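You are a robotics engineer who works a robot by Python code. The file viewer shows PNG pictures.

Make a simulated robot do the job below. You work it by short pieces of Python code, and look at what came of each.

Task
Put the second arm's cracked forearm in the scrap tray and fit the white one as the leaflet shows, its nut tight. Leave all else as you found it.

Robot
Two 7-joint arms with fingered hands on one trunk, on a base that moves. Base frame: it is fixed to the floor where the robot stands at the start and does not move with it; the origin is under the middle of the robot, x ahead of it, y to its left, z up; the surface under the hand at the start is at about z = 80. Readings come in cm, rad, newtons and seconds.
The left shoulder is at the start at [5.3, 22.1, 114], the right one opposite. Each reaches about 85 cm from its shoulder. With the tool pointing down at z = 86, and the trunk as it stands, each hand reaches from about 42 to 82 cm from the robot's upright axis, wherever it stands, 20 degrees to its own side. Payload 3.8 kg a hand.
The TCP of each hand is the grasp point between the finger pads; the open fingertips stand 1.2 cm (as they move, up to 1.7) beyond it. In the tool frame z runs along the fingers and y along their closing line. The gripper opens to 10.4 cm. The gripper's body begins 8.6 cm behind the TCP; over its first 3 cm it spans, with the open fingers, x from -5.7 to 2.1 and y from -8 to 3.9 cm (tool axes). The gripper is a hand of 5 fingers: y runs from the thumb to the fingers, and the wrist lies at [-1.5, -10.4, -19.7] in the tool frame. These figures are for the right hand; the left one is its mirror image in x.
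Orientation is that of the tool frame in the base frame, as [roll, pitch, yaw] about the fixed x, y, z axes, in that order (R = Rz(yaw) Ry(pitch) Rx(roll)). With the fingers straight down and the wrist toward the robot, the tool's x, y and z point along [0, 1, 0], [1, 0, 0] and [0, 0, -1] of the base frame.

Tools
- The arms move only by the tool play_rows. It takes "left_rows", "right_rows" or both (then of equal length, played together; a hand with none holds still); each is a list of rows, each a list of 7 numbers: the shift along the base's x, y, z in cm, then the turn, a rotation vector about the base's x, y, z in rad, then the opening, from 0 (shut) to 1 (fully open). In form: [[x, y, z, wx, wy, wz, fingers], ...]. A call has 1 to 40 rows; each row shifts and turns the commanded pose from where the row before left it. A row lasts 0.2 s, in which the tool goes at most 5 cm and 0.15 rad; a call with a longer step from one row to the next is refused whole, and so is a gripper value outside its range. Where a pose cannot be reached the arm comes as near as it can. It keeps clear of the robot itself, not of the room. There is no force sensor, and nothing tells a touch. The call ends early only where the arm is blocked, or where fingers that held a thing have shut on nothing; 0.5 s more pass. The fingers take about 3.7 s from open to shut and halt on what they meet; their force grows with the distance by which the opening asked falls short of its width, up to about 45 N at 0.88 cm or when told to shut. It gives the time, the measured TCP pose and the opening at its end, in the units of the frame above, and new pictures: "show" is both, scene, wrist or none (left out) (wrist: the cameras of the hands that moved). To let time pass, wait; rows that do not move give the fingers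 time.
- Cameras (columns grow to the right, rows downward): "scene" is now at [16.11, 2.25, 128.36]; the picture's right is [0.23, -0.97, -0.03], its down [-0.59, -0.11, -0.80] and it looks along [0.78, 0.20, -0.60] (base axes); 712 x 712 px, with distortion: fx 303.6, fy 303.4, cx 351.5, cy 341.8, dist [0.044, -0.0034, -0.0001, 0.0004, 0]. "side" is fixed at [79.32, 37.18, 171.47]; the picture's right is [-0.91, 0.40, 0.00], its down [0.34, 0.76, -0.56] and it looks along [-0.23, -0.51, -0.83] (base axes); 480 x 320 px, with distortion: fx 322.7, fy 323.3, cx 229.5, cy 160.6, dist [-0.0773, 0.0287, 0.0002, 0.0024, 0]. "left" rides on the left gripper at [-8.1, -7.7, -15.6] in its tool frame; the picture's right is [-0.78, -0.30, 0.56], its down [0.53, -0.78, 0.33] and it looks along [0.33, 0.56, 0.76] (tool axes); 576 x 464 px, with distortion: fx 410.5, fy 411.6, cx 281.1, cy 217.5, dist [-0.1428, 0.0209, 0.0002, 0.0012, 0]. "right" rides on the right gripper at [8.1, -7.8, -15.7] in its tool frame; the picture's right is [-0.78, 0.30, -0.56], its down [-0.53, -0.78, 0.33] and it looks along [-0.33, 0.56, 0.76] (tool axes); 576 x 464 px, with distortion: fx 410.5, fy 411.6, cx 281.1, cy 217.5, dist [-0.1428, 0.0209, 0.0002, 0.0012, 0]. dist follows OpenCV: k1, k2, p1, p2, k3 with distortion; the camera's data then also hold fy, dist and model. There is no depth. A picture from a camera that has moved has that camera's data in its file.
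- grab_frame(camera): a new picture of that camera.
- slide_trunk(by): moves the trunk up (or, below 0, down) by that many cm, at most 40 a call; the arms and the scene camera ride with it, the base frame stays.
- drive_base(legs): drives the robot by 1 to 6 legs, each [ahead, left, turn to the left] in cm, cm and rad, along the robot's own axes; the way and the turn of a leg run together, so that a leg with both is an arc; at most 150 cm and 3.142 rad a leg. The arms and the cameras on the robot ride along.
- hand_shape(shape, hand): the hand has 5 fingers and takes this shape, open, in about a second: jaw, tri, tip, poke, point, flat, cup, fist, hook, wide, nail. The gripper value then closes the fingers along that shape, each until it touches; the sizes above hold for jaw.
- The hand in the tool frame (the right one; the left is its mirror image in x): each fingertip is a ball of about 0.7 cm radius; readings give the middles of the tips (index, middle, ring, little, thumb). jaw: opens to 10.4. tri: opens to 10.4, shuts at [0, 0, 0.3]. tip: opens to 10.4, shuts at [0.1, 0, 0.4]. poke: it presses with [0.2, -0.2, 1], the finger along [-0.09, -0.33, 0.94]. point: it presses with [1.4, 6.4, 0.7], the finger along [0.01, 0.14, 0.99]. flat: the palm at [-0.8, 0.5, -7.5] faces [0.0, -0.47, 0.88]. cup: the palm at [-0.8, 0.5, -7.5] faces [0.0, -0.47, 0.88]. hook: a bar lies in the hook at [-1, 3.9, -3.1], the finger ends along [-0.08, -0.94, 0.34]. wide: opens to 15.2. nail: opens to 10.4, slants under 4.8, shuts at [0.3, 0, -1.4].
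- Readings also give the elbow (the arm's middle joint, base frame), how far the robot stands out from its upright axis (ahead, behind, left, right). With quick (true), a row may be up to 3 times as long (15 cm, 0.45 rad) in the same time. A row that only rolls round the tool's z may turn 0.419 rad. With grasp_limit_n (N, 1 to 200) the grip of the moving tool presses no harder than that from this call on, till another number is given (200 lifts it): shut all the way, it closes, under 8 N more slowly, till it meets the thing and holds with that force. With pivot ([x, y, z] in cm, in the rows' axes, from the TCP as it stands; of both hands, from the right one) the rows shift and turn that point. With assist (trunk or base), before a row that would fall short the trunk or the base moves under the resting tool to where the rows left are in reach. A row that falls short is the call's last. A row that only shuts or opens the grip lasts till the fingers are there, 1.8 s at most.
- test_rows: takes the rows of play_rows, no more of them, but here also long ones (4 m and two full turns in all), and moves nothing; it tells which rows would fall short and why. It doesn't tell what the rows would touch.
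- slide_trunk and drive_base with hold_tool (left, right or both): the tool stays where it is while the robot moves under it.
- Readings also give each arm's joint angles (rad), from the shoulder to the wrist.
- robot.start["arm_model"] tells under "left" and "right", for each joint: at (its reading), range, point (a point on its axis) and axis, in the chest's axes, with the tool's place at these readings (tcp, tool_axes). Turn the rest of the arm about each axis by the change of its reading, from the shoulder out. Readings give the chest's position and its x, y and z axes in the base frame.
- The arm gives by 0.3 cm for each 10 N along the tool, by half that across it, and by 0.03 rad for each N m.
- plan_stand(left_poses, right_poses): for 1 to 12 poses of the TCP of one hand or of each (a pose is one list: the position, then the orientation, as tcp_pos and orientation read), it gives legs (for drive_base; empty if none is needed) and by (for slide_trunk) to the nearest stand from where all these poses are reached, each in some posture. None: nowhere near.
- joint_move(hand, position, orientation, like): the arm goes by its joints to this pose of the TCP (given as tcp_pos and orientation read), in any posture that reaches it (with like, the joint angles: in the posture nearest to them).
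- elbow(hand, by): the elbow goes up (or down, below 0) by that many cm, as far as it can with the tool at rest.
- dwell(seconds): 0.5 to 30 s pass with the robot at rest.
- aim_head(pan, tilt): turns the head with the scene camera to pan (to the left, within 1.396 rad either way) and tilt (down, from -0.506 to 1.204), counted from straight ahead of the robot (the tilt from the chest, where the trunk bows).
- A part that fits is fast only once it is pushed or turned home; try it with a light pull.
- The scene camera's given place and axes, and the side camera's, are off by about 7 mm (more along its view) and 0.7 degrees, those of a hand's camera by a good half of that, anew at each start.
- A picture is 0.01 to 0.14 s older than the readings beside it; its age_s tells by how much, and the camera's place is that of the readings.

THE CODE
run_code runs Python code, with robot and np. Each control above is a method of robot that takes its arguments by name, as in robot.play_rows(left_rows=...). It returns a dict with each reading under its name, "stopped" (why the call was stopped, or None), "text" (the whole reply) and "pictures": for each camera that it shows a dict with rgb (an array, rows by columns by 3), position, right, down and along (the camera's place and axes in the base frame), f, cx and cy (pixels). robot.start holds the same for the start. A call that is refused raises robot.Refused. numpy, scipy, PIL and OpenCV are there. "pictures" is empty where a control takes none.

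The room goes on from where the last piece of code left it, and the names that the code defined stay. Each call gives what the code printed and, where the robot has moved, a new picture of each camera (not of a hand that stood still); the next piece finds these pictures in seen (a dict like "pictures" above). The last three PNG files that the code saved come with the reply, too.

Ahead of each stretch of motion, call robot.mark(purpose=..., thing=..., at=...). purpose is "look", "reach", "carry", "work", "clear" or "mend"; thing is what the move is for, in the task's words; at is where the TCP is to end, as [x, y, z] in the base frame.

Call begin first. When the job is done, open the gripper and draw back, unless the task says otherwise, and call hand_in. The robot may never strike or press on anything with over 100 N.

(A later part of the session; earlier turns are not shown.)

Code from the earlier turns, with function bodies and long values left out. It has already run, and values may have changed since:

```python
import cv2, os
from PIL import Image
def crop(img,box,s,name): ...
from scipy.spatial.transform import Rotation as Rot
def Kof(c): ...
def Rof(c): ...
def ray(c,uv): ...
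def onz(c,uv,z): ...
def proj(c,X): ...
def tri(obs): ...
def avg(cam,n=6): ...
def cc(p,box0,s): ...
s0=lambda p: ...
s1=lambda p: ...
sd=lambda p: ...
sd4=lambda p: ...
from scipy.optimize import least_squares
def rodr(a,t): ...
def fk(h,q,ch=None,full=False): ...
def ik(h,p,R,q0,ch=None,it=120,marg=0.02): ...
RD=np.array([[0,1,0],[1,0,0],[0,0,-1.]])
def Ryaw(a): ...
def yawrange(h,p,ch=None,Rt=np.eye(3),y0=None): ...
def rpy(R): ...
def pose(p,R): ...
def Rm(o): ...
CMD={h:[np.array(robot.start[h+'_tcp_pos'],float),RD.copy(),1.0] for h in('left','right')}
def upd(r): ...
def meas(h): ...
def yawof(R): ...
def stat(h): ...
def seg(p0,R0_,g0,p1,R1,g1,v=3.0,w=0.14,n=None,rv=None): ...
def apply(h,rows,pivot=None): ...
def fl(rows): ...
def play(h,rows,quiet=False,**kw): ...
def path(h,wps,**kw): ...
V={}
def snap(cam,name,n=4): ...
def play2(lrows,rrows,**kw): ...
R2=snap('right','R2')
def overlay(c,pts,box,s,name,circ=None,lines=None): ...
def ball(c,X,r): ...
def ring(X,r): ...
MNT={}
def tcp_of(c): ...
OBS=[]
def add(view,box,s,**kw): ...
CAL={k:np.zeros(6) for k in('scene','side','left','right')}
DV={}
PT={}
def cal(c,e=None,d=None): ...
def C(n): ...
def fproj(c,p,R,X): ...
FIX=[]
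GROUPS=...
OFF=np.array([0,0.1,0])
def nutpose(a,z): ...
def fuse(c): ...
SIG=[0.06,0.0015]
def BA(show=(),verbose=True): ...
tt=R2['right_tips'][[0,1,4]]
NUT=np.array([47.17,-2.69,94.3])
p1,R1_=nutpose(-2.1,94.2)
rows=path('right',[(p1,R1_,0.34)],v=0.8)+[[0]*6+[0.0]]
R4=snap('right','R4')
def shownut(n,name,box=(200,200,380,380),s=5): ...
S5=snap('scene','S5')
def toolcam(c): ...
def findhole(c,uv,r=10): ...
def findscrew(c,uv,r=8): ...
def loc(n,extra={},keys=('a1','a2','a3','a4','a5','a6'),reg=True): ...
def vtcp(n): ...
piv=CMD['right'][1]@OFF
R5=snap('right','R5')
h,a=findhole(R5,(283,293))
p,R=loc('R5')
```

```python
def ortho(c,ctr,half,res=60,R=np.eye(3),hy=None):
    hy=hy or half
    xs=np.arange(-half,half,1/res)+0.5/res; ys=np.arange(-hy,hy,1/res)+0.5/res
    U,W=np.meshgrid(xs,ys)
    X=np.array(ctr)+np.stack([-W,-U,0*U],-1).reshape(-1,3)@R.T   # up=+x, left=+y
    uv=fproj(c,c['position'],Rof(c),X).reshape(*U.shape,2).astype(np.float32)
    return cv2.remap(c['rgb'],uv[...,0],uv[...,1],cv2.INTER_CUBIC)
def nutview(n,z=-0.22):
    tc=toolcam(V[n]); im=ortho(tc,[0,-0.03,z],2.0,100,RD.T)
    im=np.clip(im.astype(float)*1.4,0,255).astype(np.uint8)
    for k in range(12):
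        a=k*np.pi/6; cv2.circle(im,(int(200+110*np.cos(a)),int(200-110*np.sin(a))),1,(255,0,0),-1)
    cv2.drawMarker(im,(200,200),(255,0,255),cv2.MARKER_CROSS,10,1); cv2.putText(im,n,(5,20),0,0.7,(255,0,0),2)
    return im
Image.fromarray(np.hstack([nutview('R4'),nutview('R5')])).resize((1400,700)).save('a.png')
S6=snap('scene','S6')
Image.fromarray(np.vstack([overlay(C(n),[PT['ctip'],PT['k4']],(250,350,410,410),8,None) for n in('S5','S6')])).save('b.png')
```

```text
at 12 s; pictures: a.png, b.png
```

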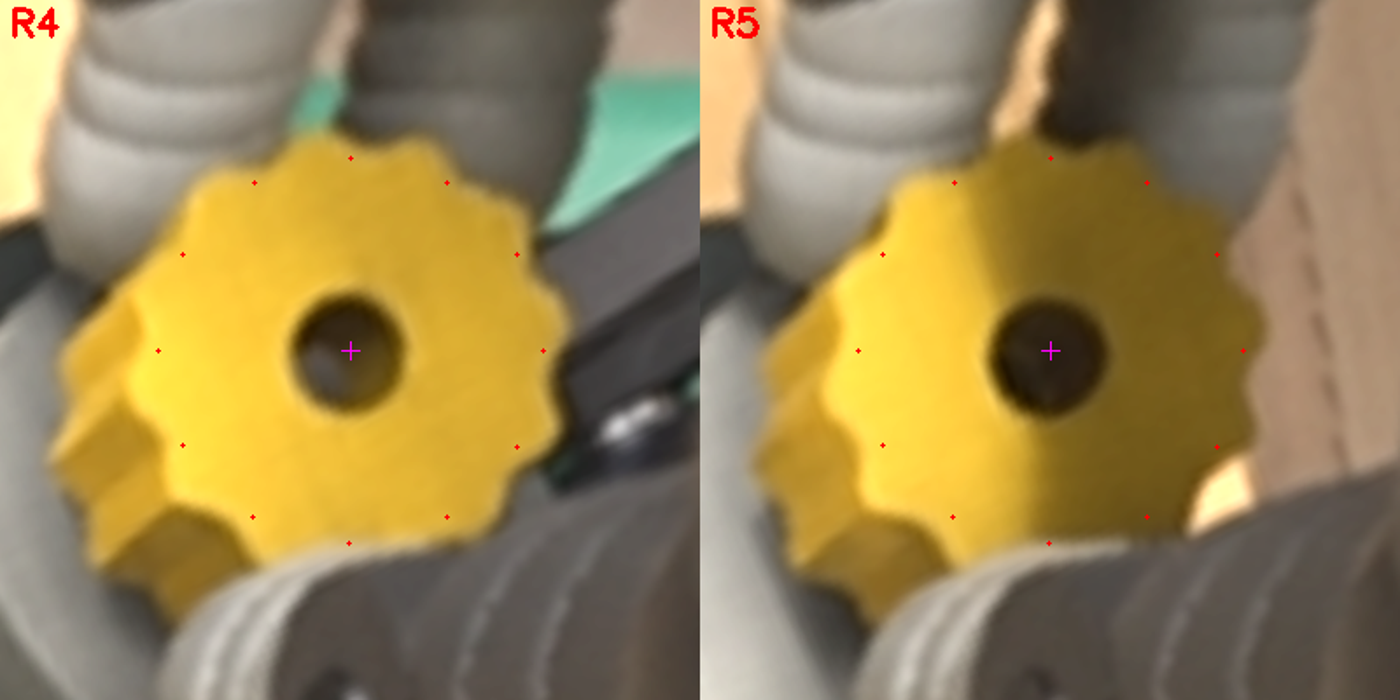

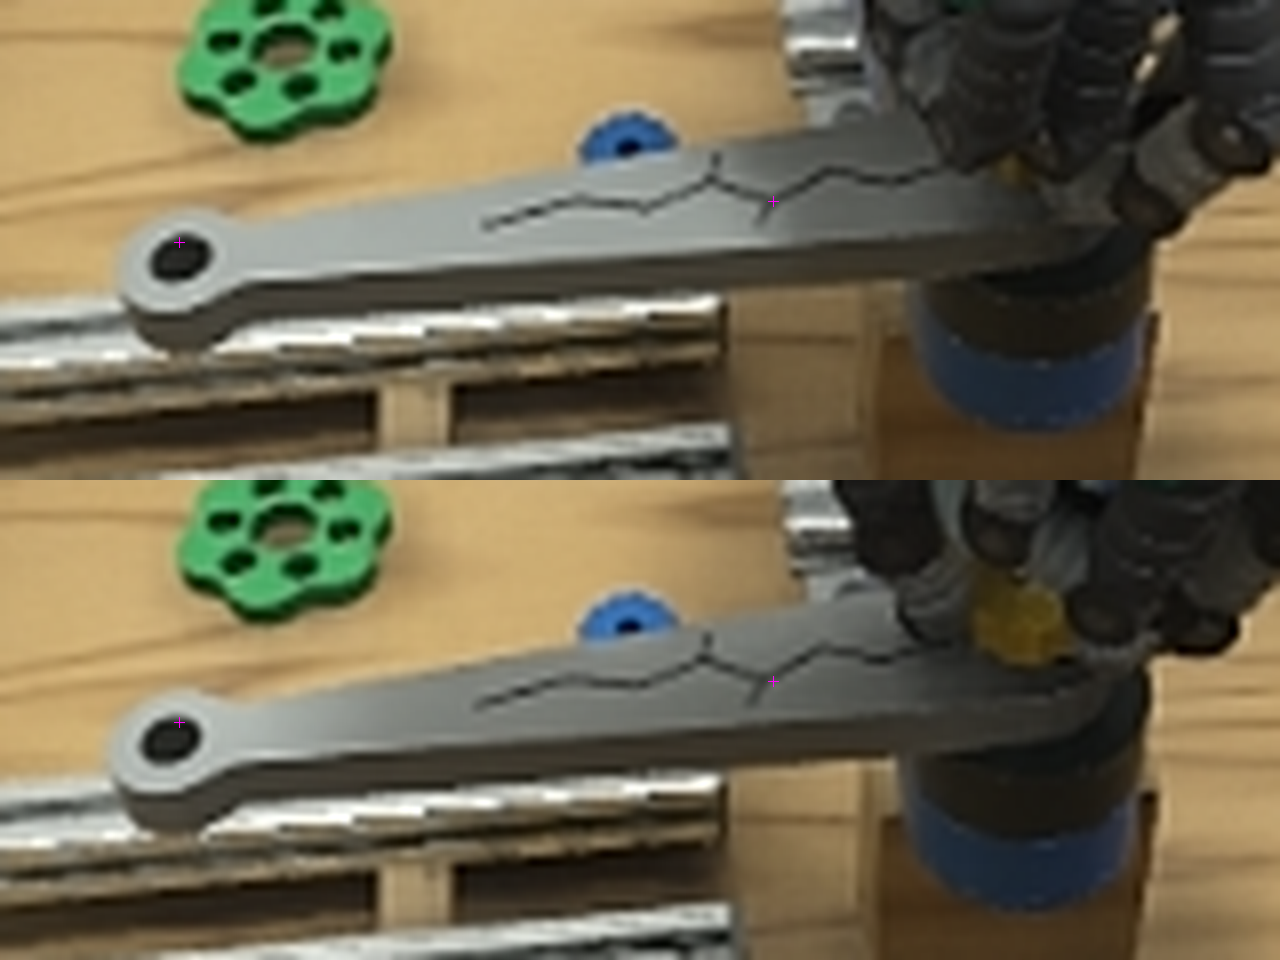

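```python
OBS[:]=[o for o in OBS if o[0] not in('R4','R5')]; DV.pop('R4');DV.pop('R5')
OFF=np.array([0,-0.03,0])
def turn(a1,z1,g,w=0.22,xy=None,**kw):
    p0,R0_,g0=CMD['right']; a0=YAW[0]; p1,R1_=nutpose(a1,z1)
    if xy is not None: p1[:2]+=xy
    n=int(np.ceil(abs(a1-a0)/w))
    rows=[[*((p1-p0)/n),0,0,(a1-a0)/n,g] for i in range(n)]
    r=play('right',rows,**kw); YAW[0]=a1; return r
YAW=[-2.1+0.524]
turn(YAW[0]+1.309,94.26,0,w=0.145)
R6=snap('right','R6'); S7=snap('scene','S7'); print(tcp_of(R6)[0]); p,R=loc('R6',reg=False); print('vis tcp',p,'nut in tool',R.T@(PT['nut']-p))
Image.fromarray(np.hstack([nutview('R5'),nutview('R6')])).resize((1400,700)).save('a.png')
Image.fromarray(np.vstack([overlay(C(n),[PT['ctip'],PT['k4']],(250,350,410,410),8,None) for n in('S4','S7')])).save('b.png')
```

```text
right t 15.6 stop None pos [47.18 -2.71 94.34] err [-0.02 -0.01  0.08] rerr(mrad) [3. 3. 1.] yaw -0.266 open 1.55
   q [2.262, 0.389, -2.073, 2.037, -1.876, 1.295, -1.194] elbow [29.83, -30.81, 127.45] chest [1.41, 0.02, 114.53] 
   tips [[0.92, 1.52, 0.38], [-0.94, 1.54, 0.38], [-2.53, -0.38, -6.58], [-3.66, -0.48, -6.97], [-0.19, -1.69, 0.25]]
[47.15 -2.63 94.41]
R6 ['a3', 'a4', 'a5'] d [0.03 0.02 0.01] [ 0.21 -0.55  0.22] res 0.1609700795353035
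vis tcp [47.21 -2.64 94.39] nut in tool [-0.05 -0.02  0.02]
at 16 s; pictures: scene, right, side, a.png, b.png
```

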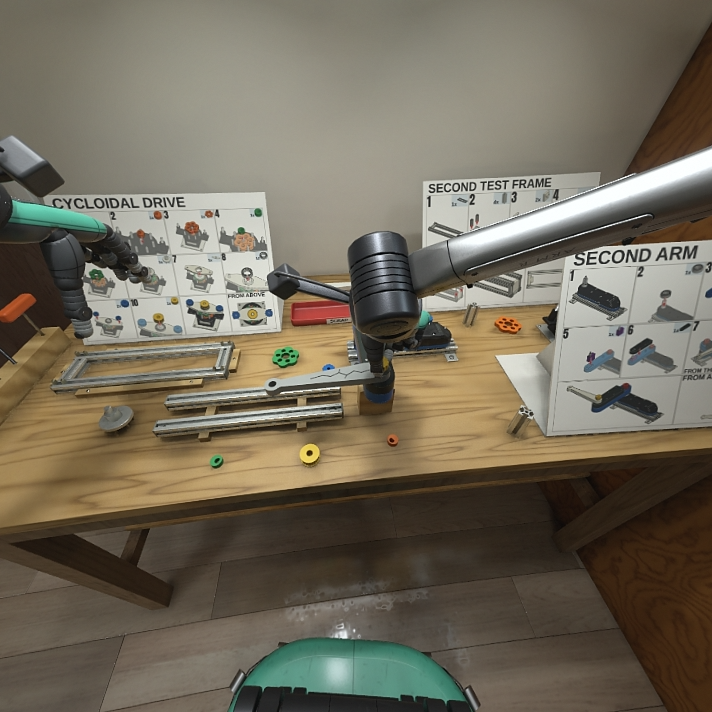

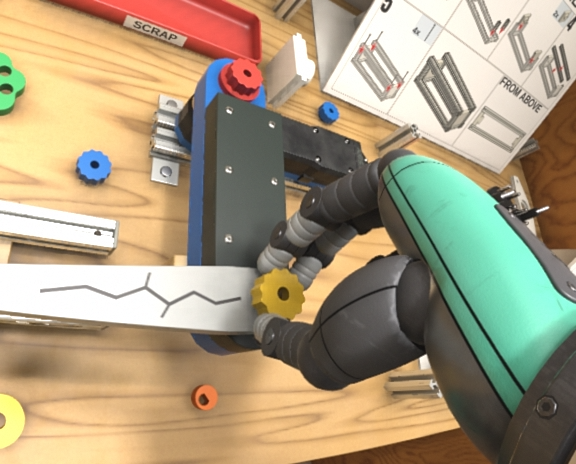

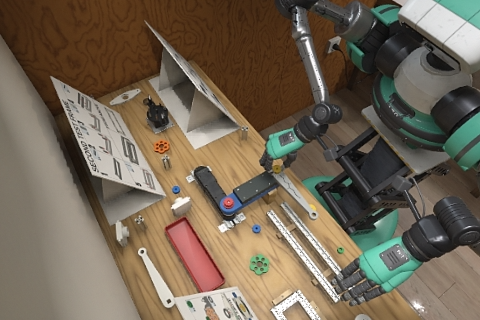

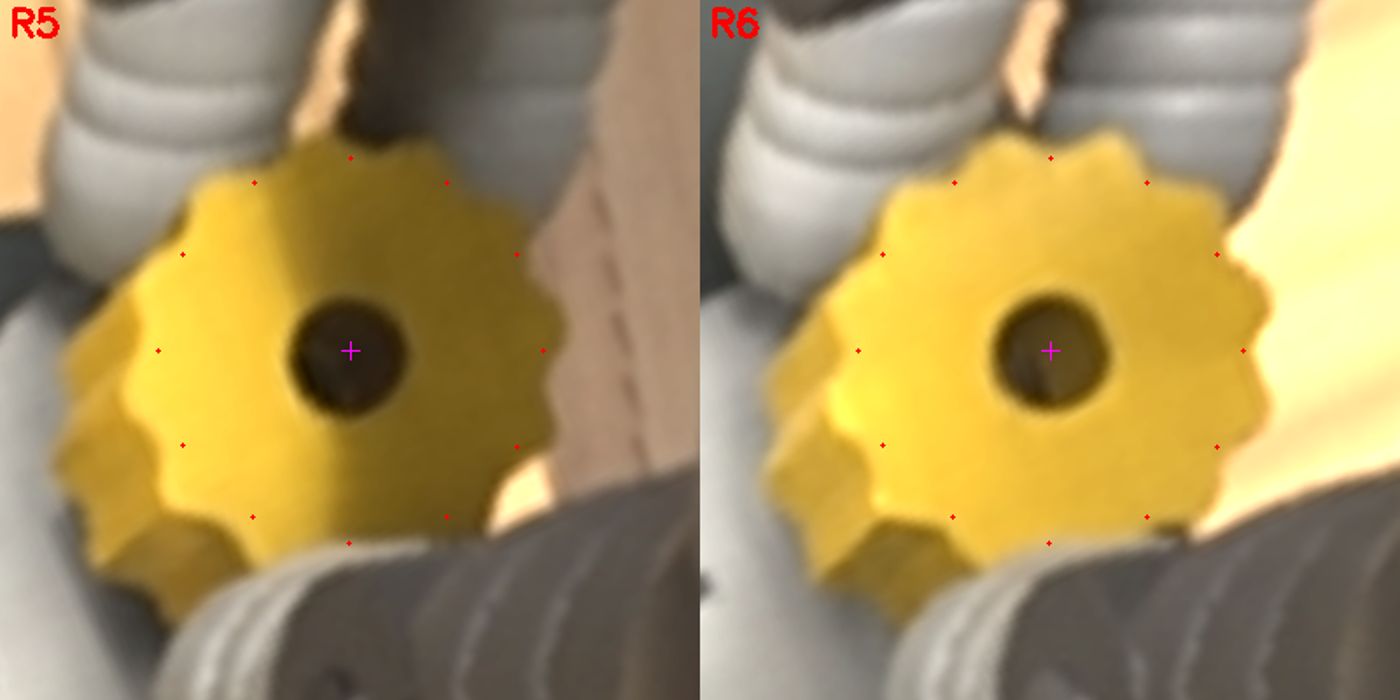

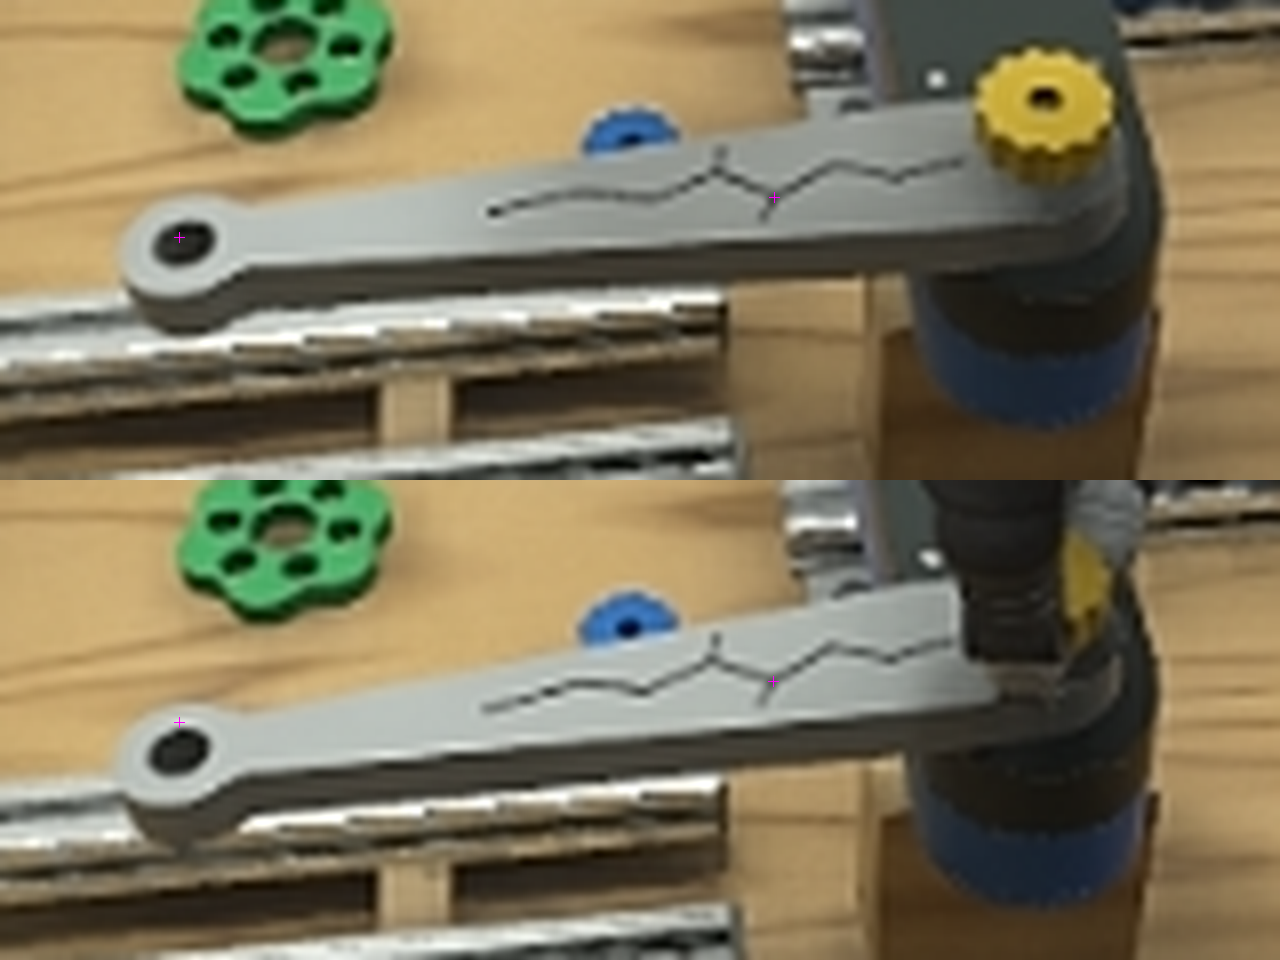

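```python
overlay(C('R6'),[PT[k] for k in PT],(60,50,360,340),4.5,'a.png',lines=[ring(PT['nut'],1.28)])
```

```text
at 16 s; pictures: a.png
```

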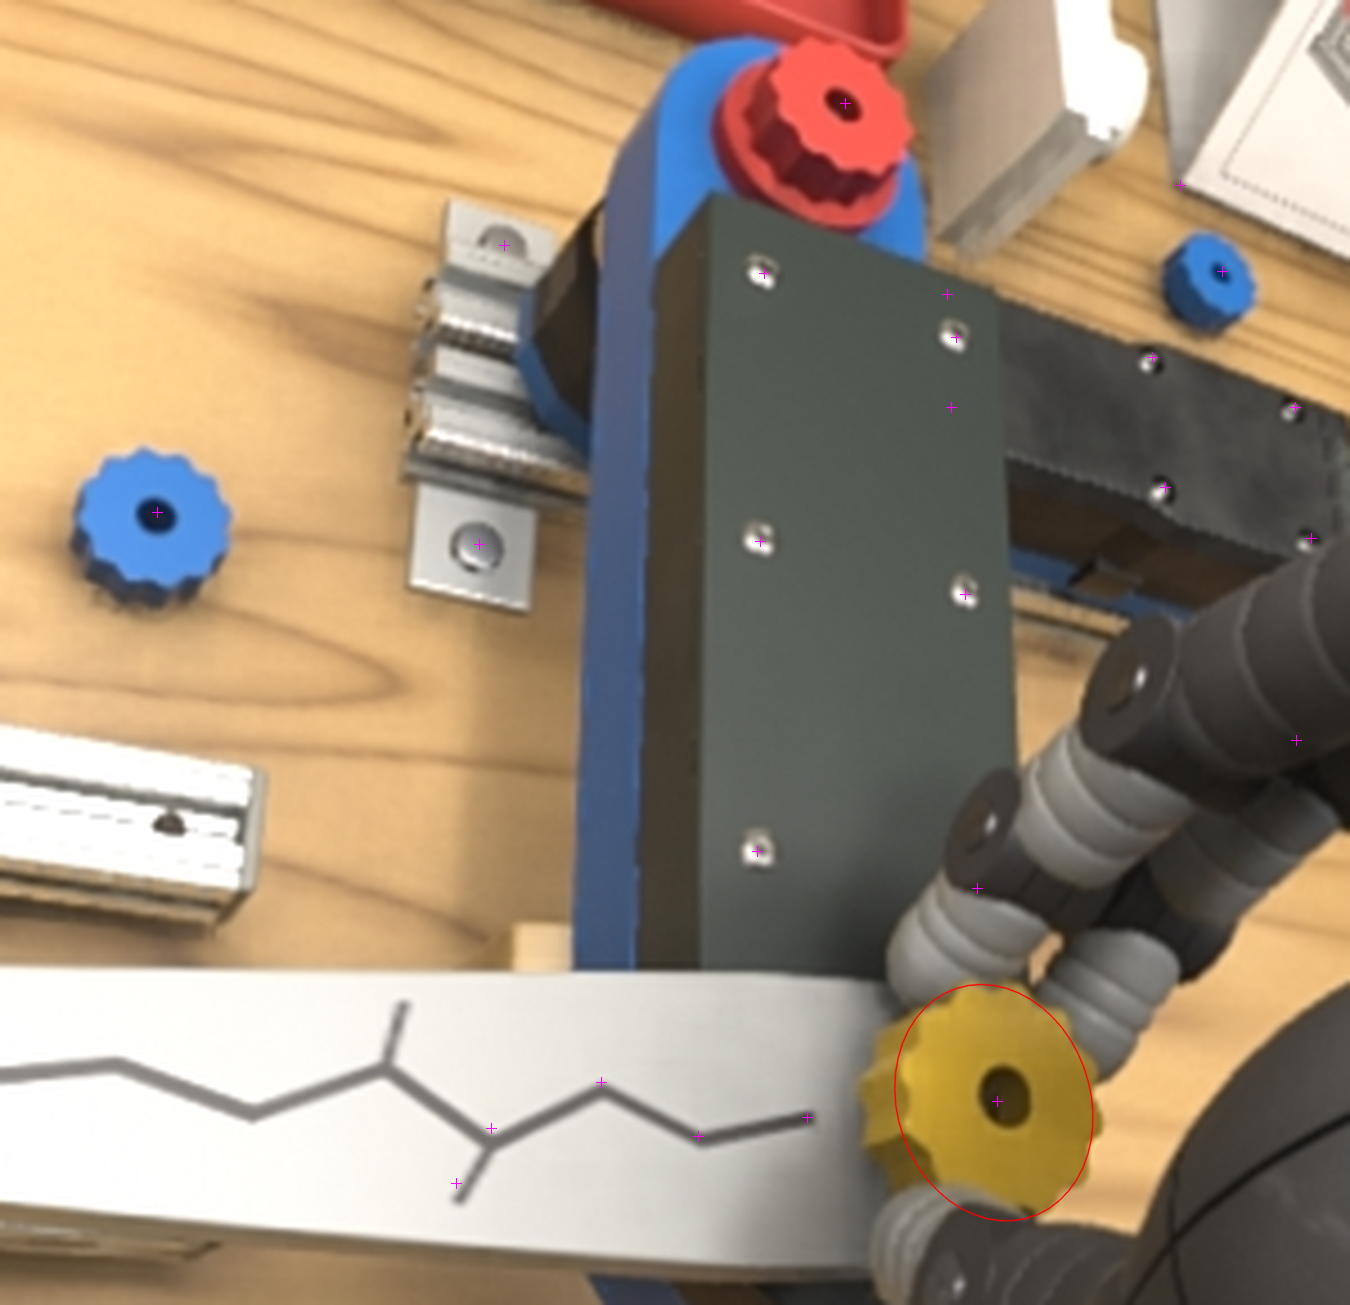

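```python
def findscrew(c,uv,r=7):
    im=c['rgb'].astype(float).mean(2); u,v=int(round(uv[0])),int(round(uv[1]))
    if u<r+1 or v<r+1 or u>im.shape[1]-r-2 or v>im.shape[0]-r-2: return None
    w=cv2.resize(im[v-r:v+r+1,u-r:u+r+1],None,fx=6,fy=6,interpolation=cv2.INTER_CUBIC)
    bg=np.median(w)
    if w.max()-bg<50: return None
    m=(w>bg+0.25*(w.max()-bg)).astype(np.uint8)
    pts=cv2.findNonZero(m); hull=cv2.convexHull(pts); M=cv2.moments(hull)
    (cx,cy),rad=cv2.minEnclosingCircle(hull)
    if M['m00']<0.5*np.pi*rad*rad or rad>40 or rad<8: return None
    return (np.array([M['m10'],M['m01']])/M['m00']+0.5)/6-0.5+[u-r,v-r]
def findhole(c,uv,r=9):
    im=c['rgb'].astype(float); u,v=int(round(uv[0])),int(round(uv[1])); k=r+5
    y=np.log(im[v-k:v+k+1,u-k:u+k+1,0]-0.7*im[v-k:v+k+1,u-k:u+k+1,2]+40).astype(np.float32)
    ctr=np.array(uv)-[u-k,v-k]
    for _ in range(2):
        pts=[]
        for a in np.linspace(0,2*np.pi,40,endpoint=False):
            rs=np.arange(2,r+2,0.1); xy=(ctr+np.outer(rs,[np.cos(a),np.sin(a)])).astype(np.float32)
            pr=cv2.remap(y,xy[None,:,0],xy[None,:,1],cv2.INTER_CUBIC)[0]; d=np.convolve(np.gradient(np.exp(pr)),np.ones(11)/11,'same'); pts.append(xy[np.argmax(d)])
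        e=cv2.fitEllipse(np.array(pts,np.float32)); ctr=np.array(e[0])
    return ctr+[u-k,v-k],np.round(e[1],1)
def nutz(n,uv0=(283,293)):
    p,R=loc(n,reg=False); h,a=findhole(V[n],uv0); c=C(n)
    s=least_squares(lambda z:proj(c,[*PT['nut'][:2],z[0]])-h,[94.4])
    print('  vis tcp',p,'cam tcp',tcp_of(V[n])[0],'hole',h,a,'nut rise %.2f'%(s.x[0]-PT['nut'][2]),'res',s.fun); return s.x[0]
for n in('R4','R5','R6'): nutz(n)
turn(1.04,94.36,0,w=0.22)
R7=snap('right','R7'); nutz('R7')
Image.fromarray(np.hstack([nutview('R6'),nutview('R7')])).resize((1400,700)).save('a.png')
overlay(C('R7'),[PT[k] for k in PT],(180,80,440,400),4,'b.png',lines=[ring(PT['nut'],1.28)])
```

```text
R4 ['a3', 'a4', 'a5', 'a6'] d [ 0.08 -0.12  0.03] [-1.08 -0.6   0.69] res 0.2654108076293369
  vis tcp [47.15 -2.72 94.1 ] cam tcp [47.05 -2.58 94.07] hole [282.67 293.23] [11.2 14. ] nut rise -0.07 res [-0.05 -0.14]
R5 ['a2', 'a3', 'a4', 'a5'] d [-0.   -0.17  0.06] [-1.26  0.68  3.52] res 0.7209505429343892
  vis tcp [47.22 -2.68 94.21] cam tcp [47.21 -2.46 94.14] hole [282.52 293.53] [11.4 14.2] nut rise -0.08 res [-0.08 -0.24]
R6 ['a1', 'a2', 'a3', 'a4', 'a5'] d [0.01 0.03 0.03] [ 0.3  -1.3  -0.63] res 0.5024285608304808
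  vis tcp [47.19 -2.64 94.41] cam tcp [47.16 -2.67 94.38] hole [282.96 293.27] [11.2 14.1] nut rise 0.18 res [-0.01 -0.03]
right t 17.3 stop None pos [47.16 -2.42 94.44] err [-0.03  0.24  0.08] rerr(mrad) [ 1. -1.  3.] yaw 1.043 open 1.49
   q [2.173, 0.731, -2.072, 1.981, -1.422, 0.63, -2.997] elbow [26.88, -39.81, 122.97] chest [1.41, -0.02, 114.54] 
   tips [[0.45, 1.67, 0.44], [-1.01, 1.44, 0.43], [-2.53, -0.38, -6.58], [-3.66, -0.48, -6.97], [0.16, -1.63, 0.23]]
R7 ['a1', 'a3', 'a5'] d [-0.   -0.25 -0.02] [-1.46 -0.05  0.17] res 2.465228678504104
  vis tcp [47.17 -2.62 94.41] cam tcp [47.17 -2.34 94.44] hole [283.39 292.43] [10.8 14.1] nut rise 0.29 res [0.39 1.15]
at 17 s; pictures: scene, right, side, a.png, b.png
```

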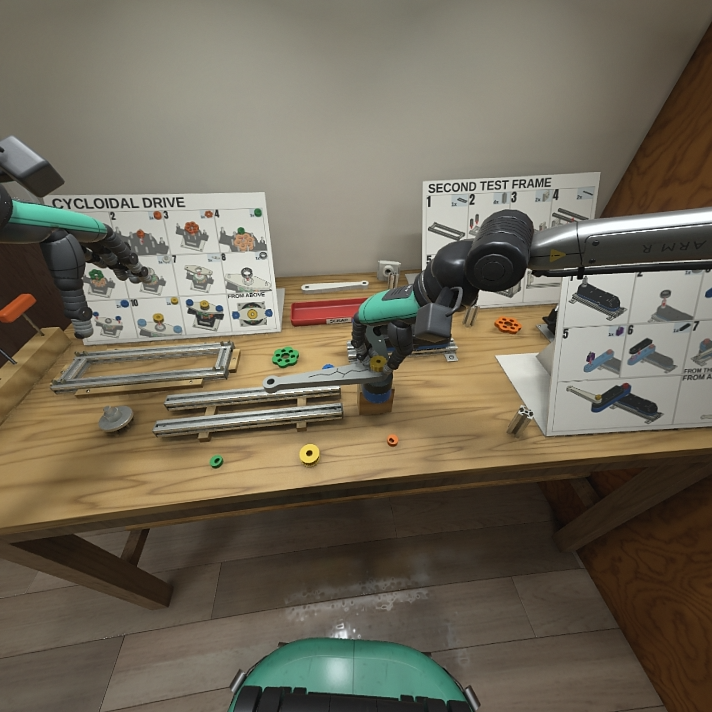

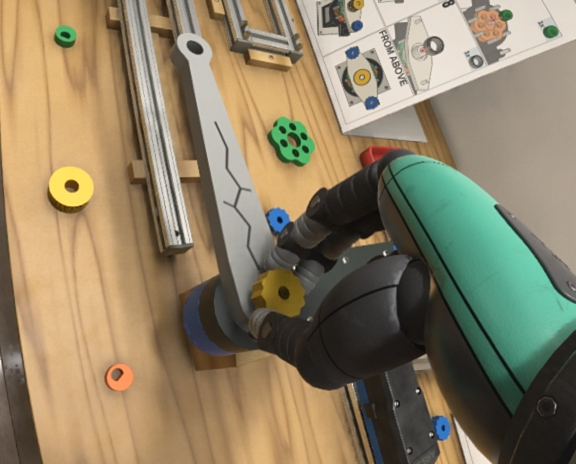

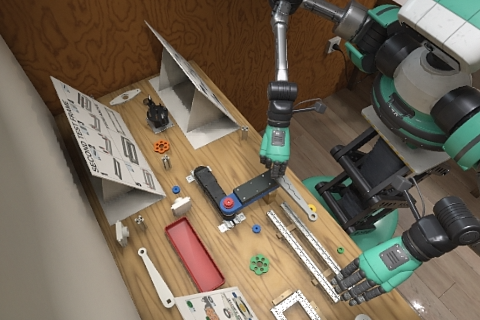

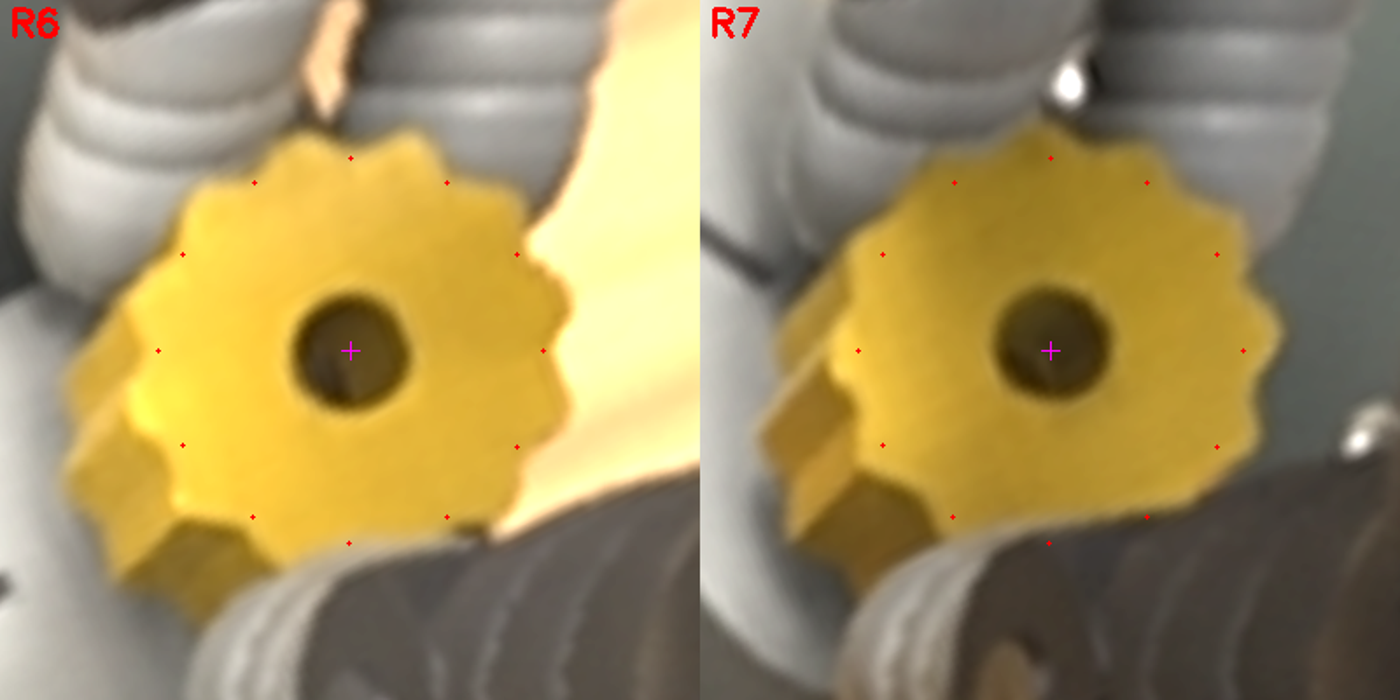

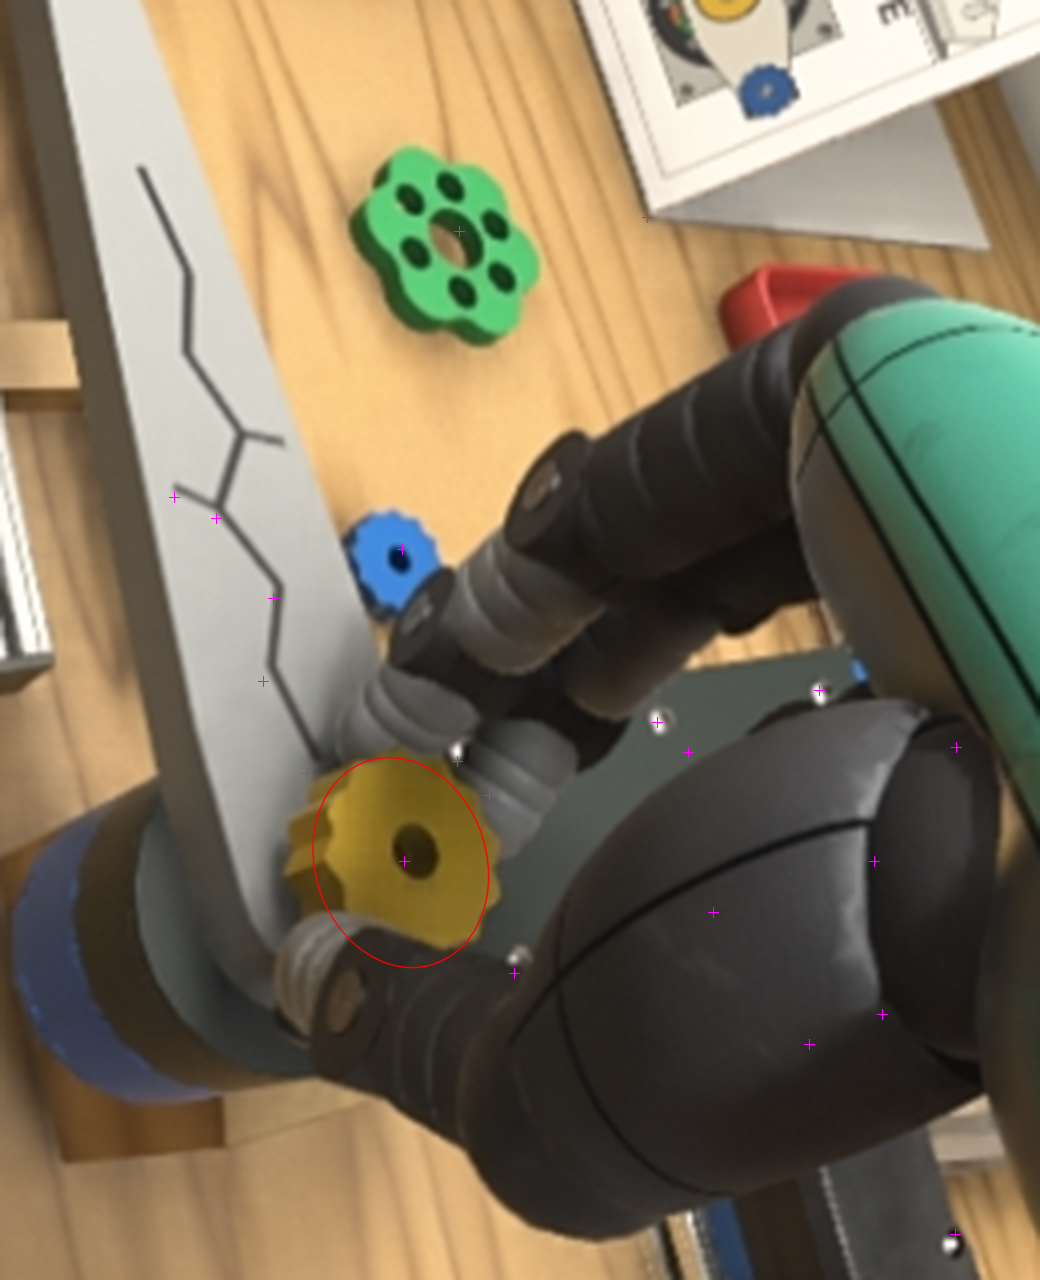

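```python
play('right',[[0]*6+[0.33]],quiet=True)
R8=snap('right','R8'); S8=snap('scene','S8')
turn(-2.25,94.4,0.33,w=0.3)
R9=snap('right','R9'); nutz('R9')
Image.fromarray(np.hstack([nutview('R7'),nutview('R8'),nutview('R9')])).resize((1650,550)).save('a.png')
overlay(C('R9'),[PT[k] for k in PT],(130,200,380,464),4,'b.png',lines=[ring(PT['nut'],1.28)])
Image.fromarray(np.vstack([overlay(C(n),[PT['ctip'],PT['k4'],PT['nut'],PT['blue2']],(250,350,410,410),8,None) for n in('S4','S8')])).save('c.png')
```

```text
right t 21.5 stop None pos [47.12 -2.62 94.34] err [-0.03  0.09 -0.06] rerr(mrad) [-4. -3. -4.] yaw -2.254 open 3.37
   q [2.018, 0.0, -2.012, 1.154, -1.023, 1.955, 0.143] elbow [33.84, -19.61, 121.3] chest [1.5, -0.07, 114.31] 
   tips [[0.94, 2.43, 0.4], [-0.86, 2.51, 0.43], [-2.54, -0.72, -5.54], [-3.59, -0.74, -6.16], [-0.01, -2.55, 0.32]]
R9 ['a1', 'a3', 'a4', 'a5', 'a6'] d [ 0.03 -0.17 -0.01] [-1.05 -0.53 11.48] res 0.4170457572084274
  vis tcp [47.16 -2.89 94.41] cam tcp [47.1  -2.57 94.42] hole [281.1 298.7] [11.3 17.3] nut rise -0.03 res [-0.32 -0.95]
Traceback (most recent call last):
  File "code20", line 7, in <module>
    overlay(C('R9'),[PT[k] for k in PT],(130,200,380,464),4,'b.png',lines=[ring(PT['nut'],1.28)])
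    ~~~~~~~^^^^^^^^^^^^^^^^^^^^^^^^^^^^^^^^^^^^^^^^^^^^^^^^^^^^^^^^^^^^^^^^^^^^^^^^^^^^^^^^^^^^^^
  File "code9", line 9, in overlay
    u=T(proj(c,X)); cv2.drawMarker(im,tuple(int(round(x)) for x in u),(255,0,255),cv2.MARKER_CROSS,10,1)
                    ~~~~~~~~~~~~~~^^^^^^^^^^^^^^^^^^^^^^^^^^^^^^^^^^^^^^^^^^^^^^^^^^^^^^^^^^^^^^^^^^^^^^
cv2.error: OpenCV(4.12.0) :-1: error: (-5:Bad argument) in function 'drawMarker'
> Overload resolution failed:
>  - Can't parse 'position'. Sequence item with index 0 has a wrong type
>  - Can't parse 'position'. Sequence item with index 0 has a wrong type
at 22 s; pictures: scene, right, side, a.png
```

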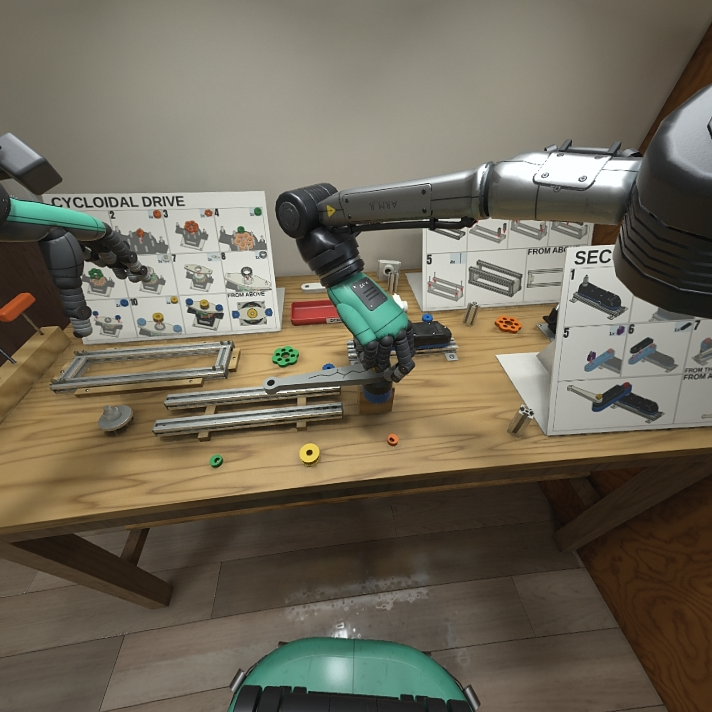

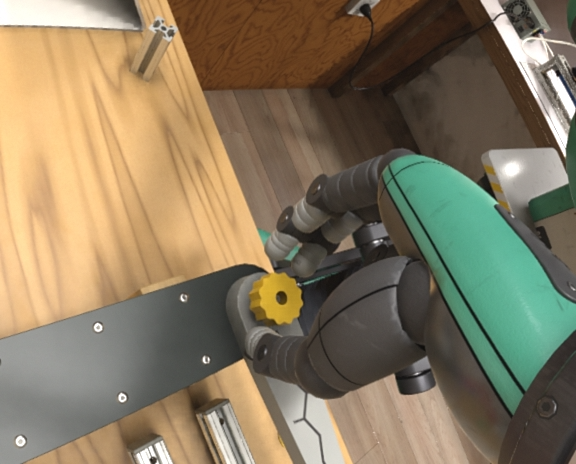

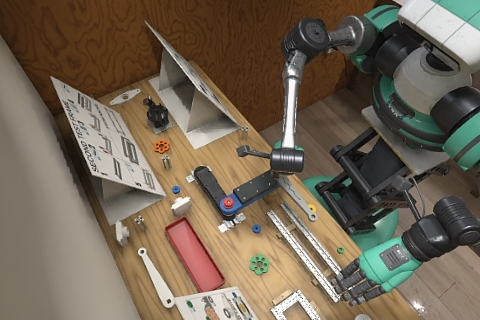

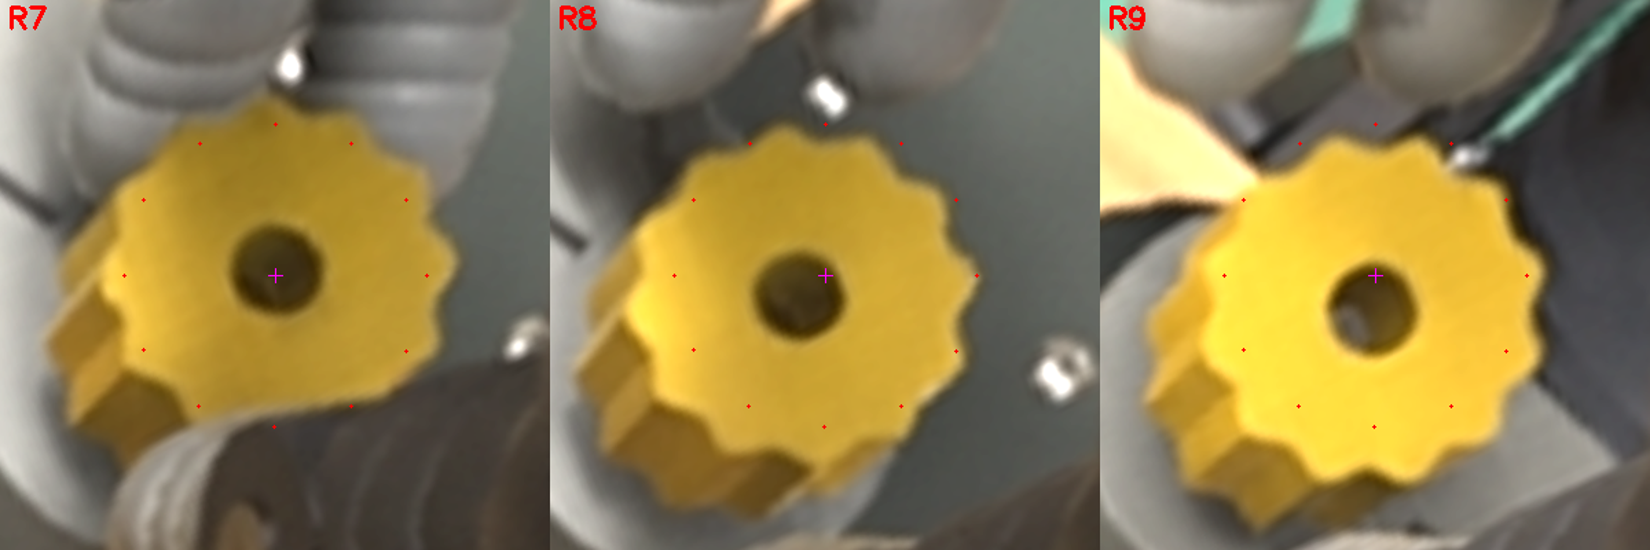

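```python
def overlay(c,pts,box,s,name,circ=None,lines=None):
    x0,y0,x1,y1=box
    im=np.array(Image.fromarray(c['rgb']).crop(box).resize((int((x1-x0)*s),int((y1-y0)*s)),Image.LANCZOS))
    T=lambda uv:(np.array(uv)+0.5-[x0,y0])*s
    for i,X in enumerate(pts):
        d=np.array(X)-c['position']
        if d@c['along']<0.5*np.linalg.norm(d): continue
        u=T(proj(c,X)); cv2.drawMarker(im,tuple(int(round(x)) for x in u),(255,0,255),cv2.MARKER_CROSS,10,1)
    for L in (lines or []):
        u=np.clip(T(proj(c,np.array(L))),-1e4,1e4); cv2.polylines(im,[np.round((u-0.5)*16).astype(np.int32)],False,(255,0,0),1,cv2.LINE_AA,4)
    if name: Image.fromarray(im).save(name)
    return im
for n in('R7','R8','R9'): fuse(V[n]); print(n,tcp_of(V[n])[0],tcp_of(V[n])[1][:,2]*1000)
overlay(C('R9'),[PT[k] for k in PT],(130,200,380,464),4,'b.png',lines=[ring(PT['nut'],1.28)])
Image.fromarray(np.vstack([overlay(C(n),[PT['ctip'],PT['k4'],PT['nut'],PT['blue2']],(250,350,410,410),8,None) for n in('S4','S8')])).save('c.png')
Image.fromarray(np.hstack([overlay(cal(V[n]),[PT[k] for k in PT],(160,100,400,400),3.5,None) for n in('R7','R8')])).save('a.png')
nutz('R9',(281,297))
nutz('R3',(259.5,299.5))
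```

```text
R7 [47.17 -2.34 94.44] [    2.17     2.15 -1000.  ]
R8 [47.06 -2.44 94.54] [   3.19    3.39 -999.99]
R9 [47.1  -2.57 94.42] [   2.36   -4.8  -999.99]
R9 ['a1', 'a3', 'a4', 'a5', 'a6'] d [ 0.03 -0.17 -0.01] [-1.05 -0.53 11.46] res 0.41758591044953164
  vis tcp [47.16 -2.89 94.41] cam tcp [47.1  -2.57 94.42] hole [281.08 297.46] [11.1 14. ] nut rise 0.01 res [0.05 0.16]
R3 ['a3', 'a4', 'a5', 'a6'] d [-0.02 -0.02  0.01] [-0.33  0.26  0.05] res 0.17382115387474073
  vis tcp [47.09 -2.67 96.18] cam tcp [47.11 -2.64 96.16] hole [259.43 299.75] [10.8 13. ] nut rise -0.03 res [0.07 0.2 ]
at 22 s; pictures: b.png, c.png, a.png
```

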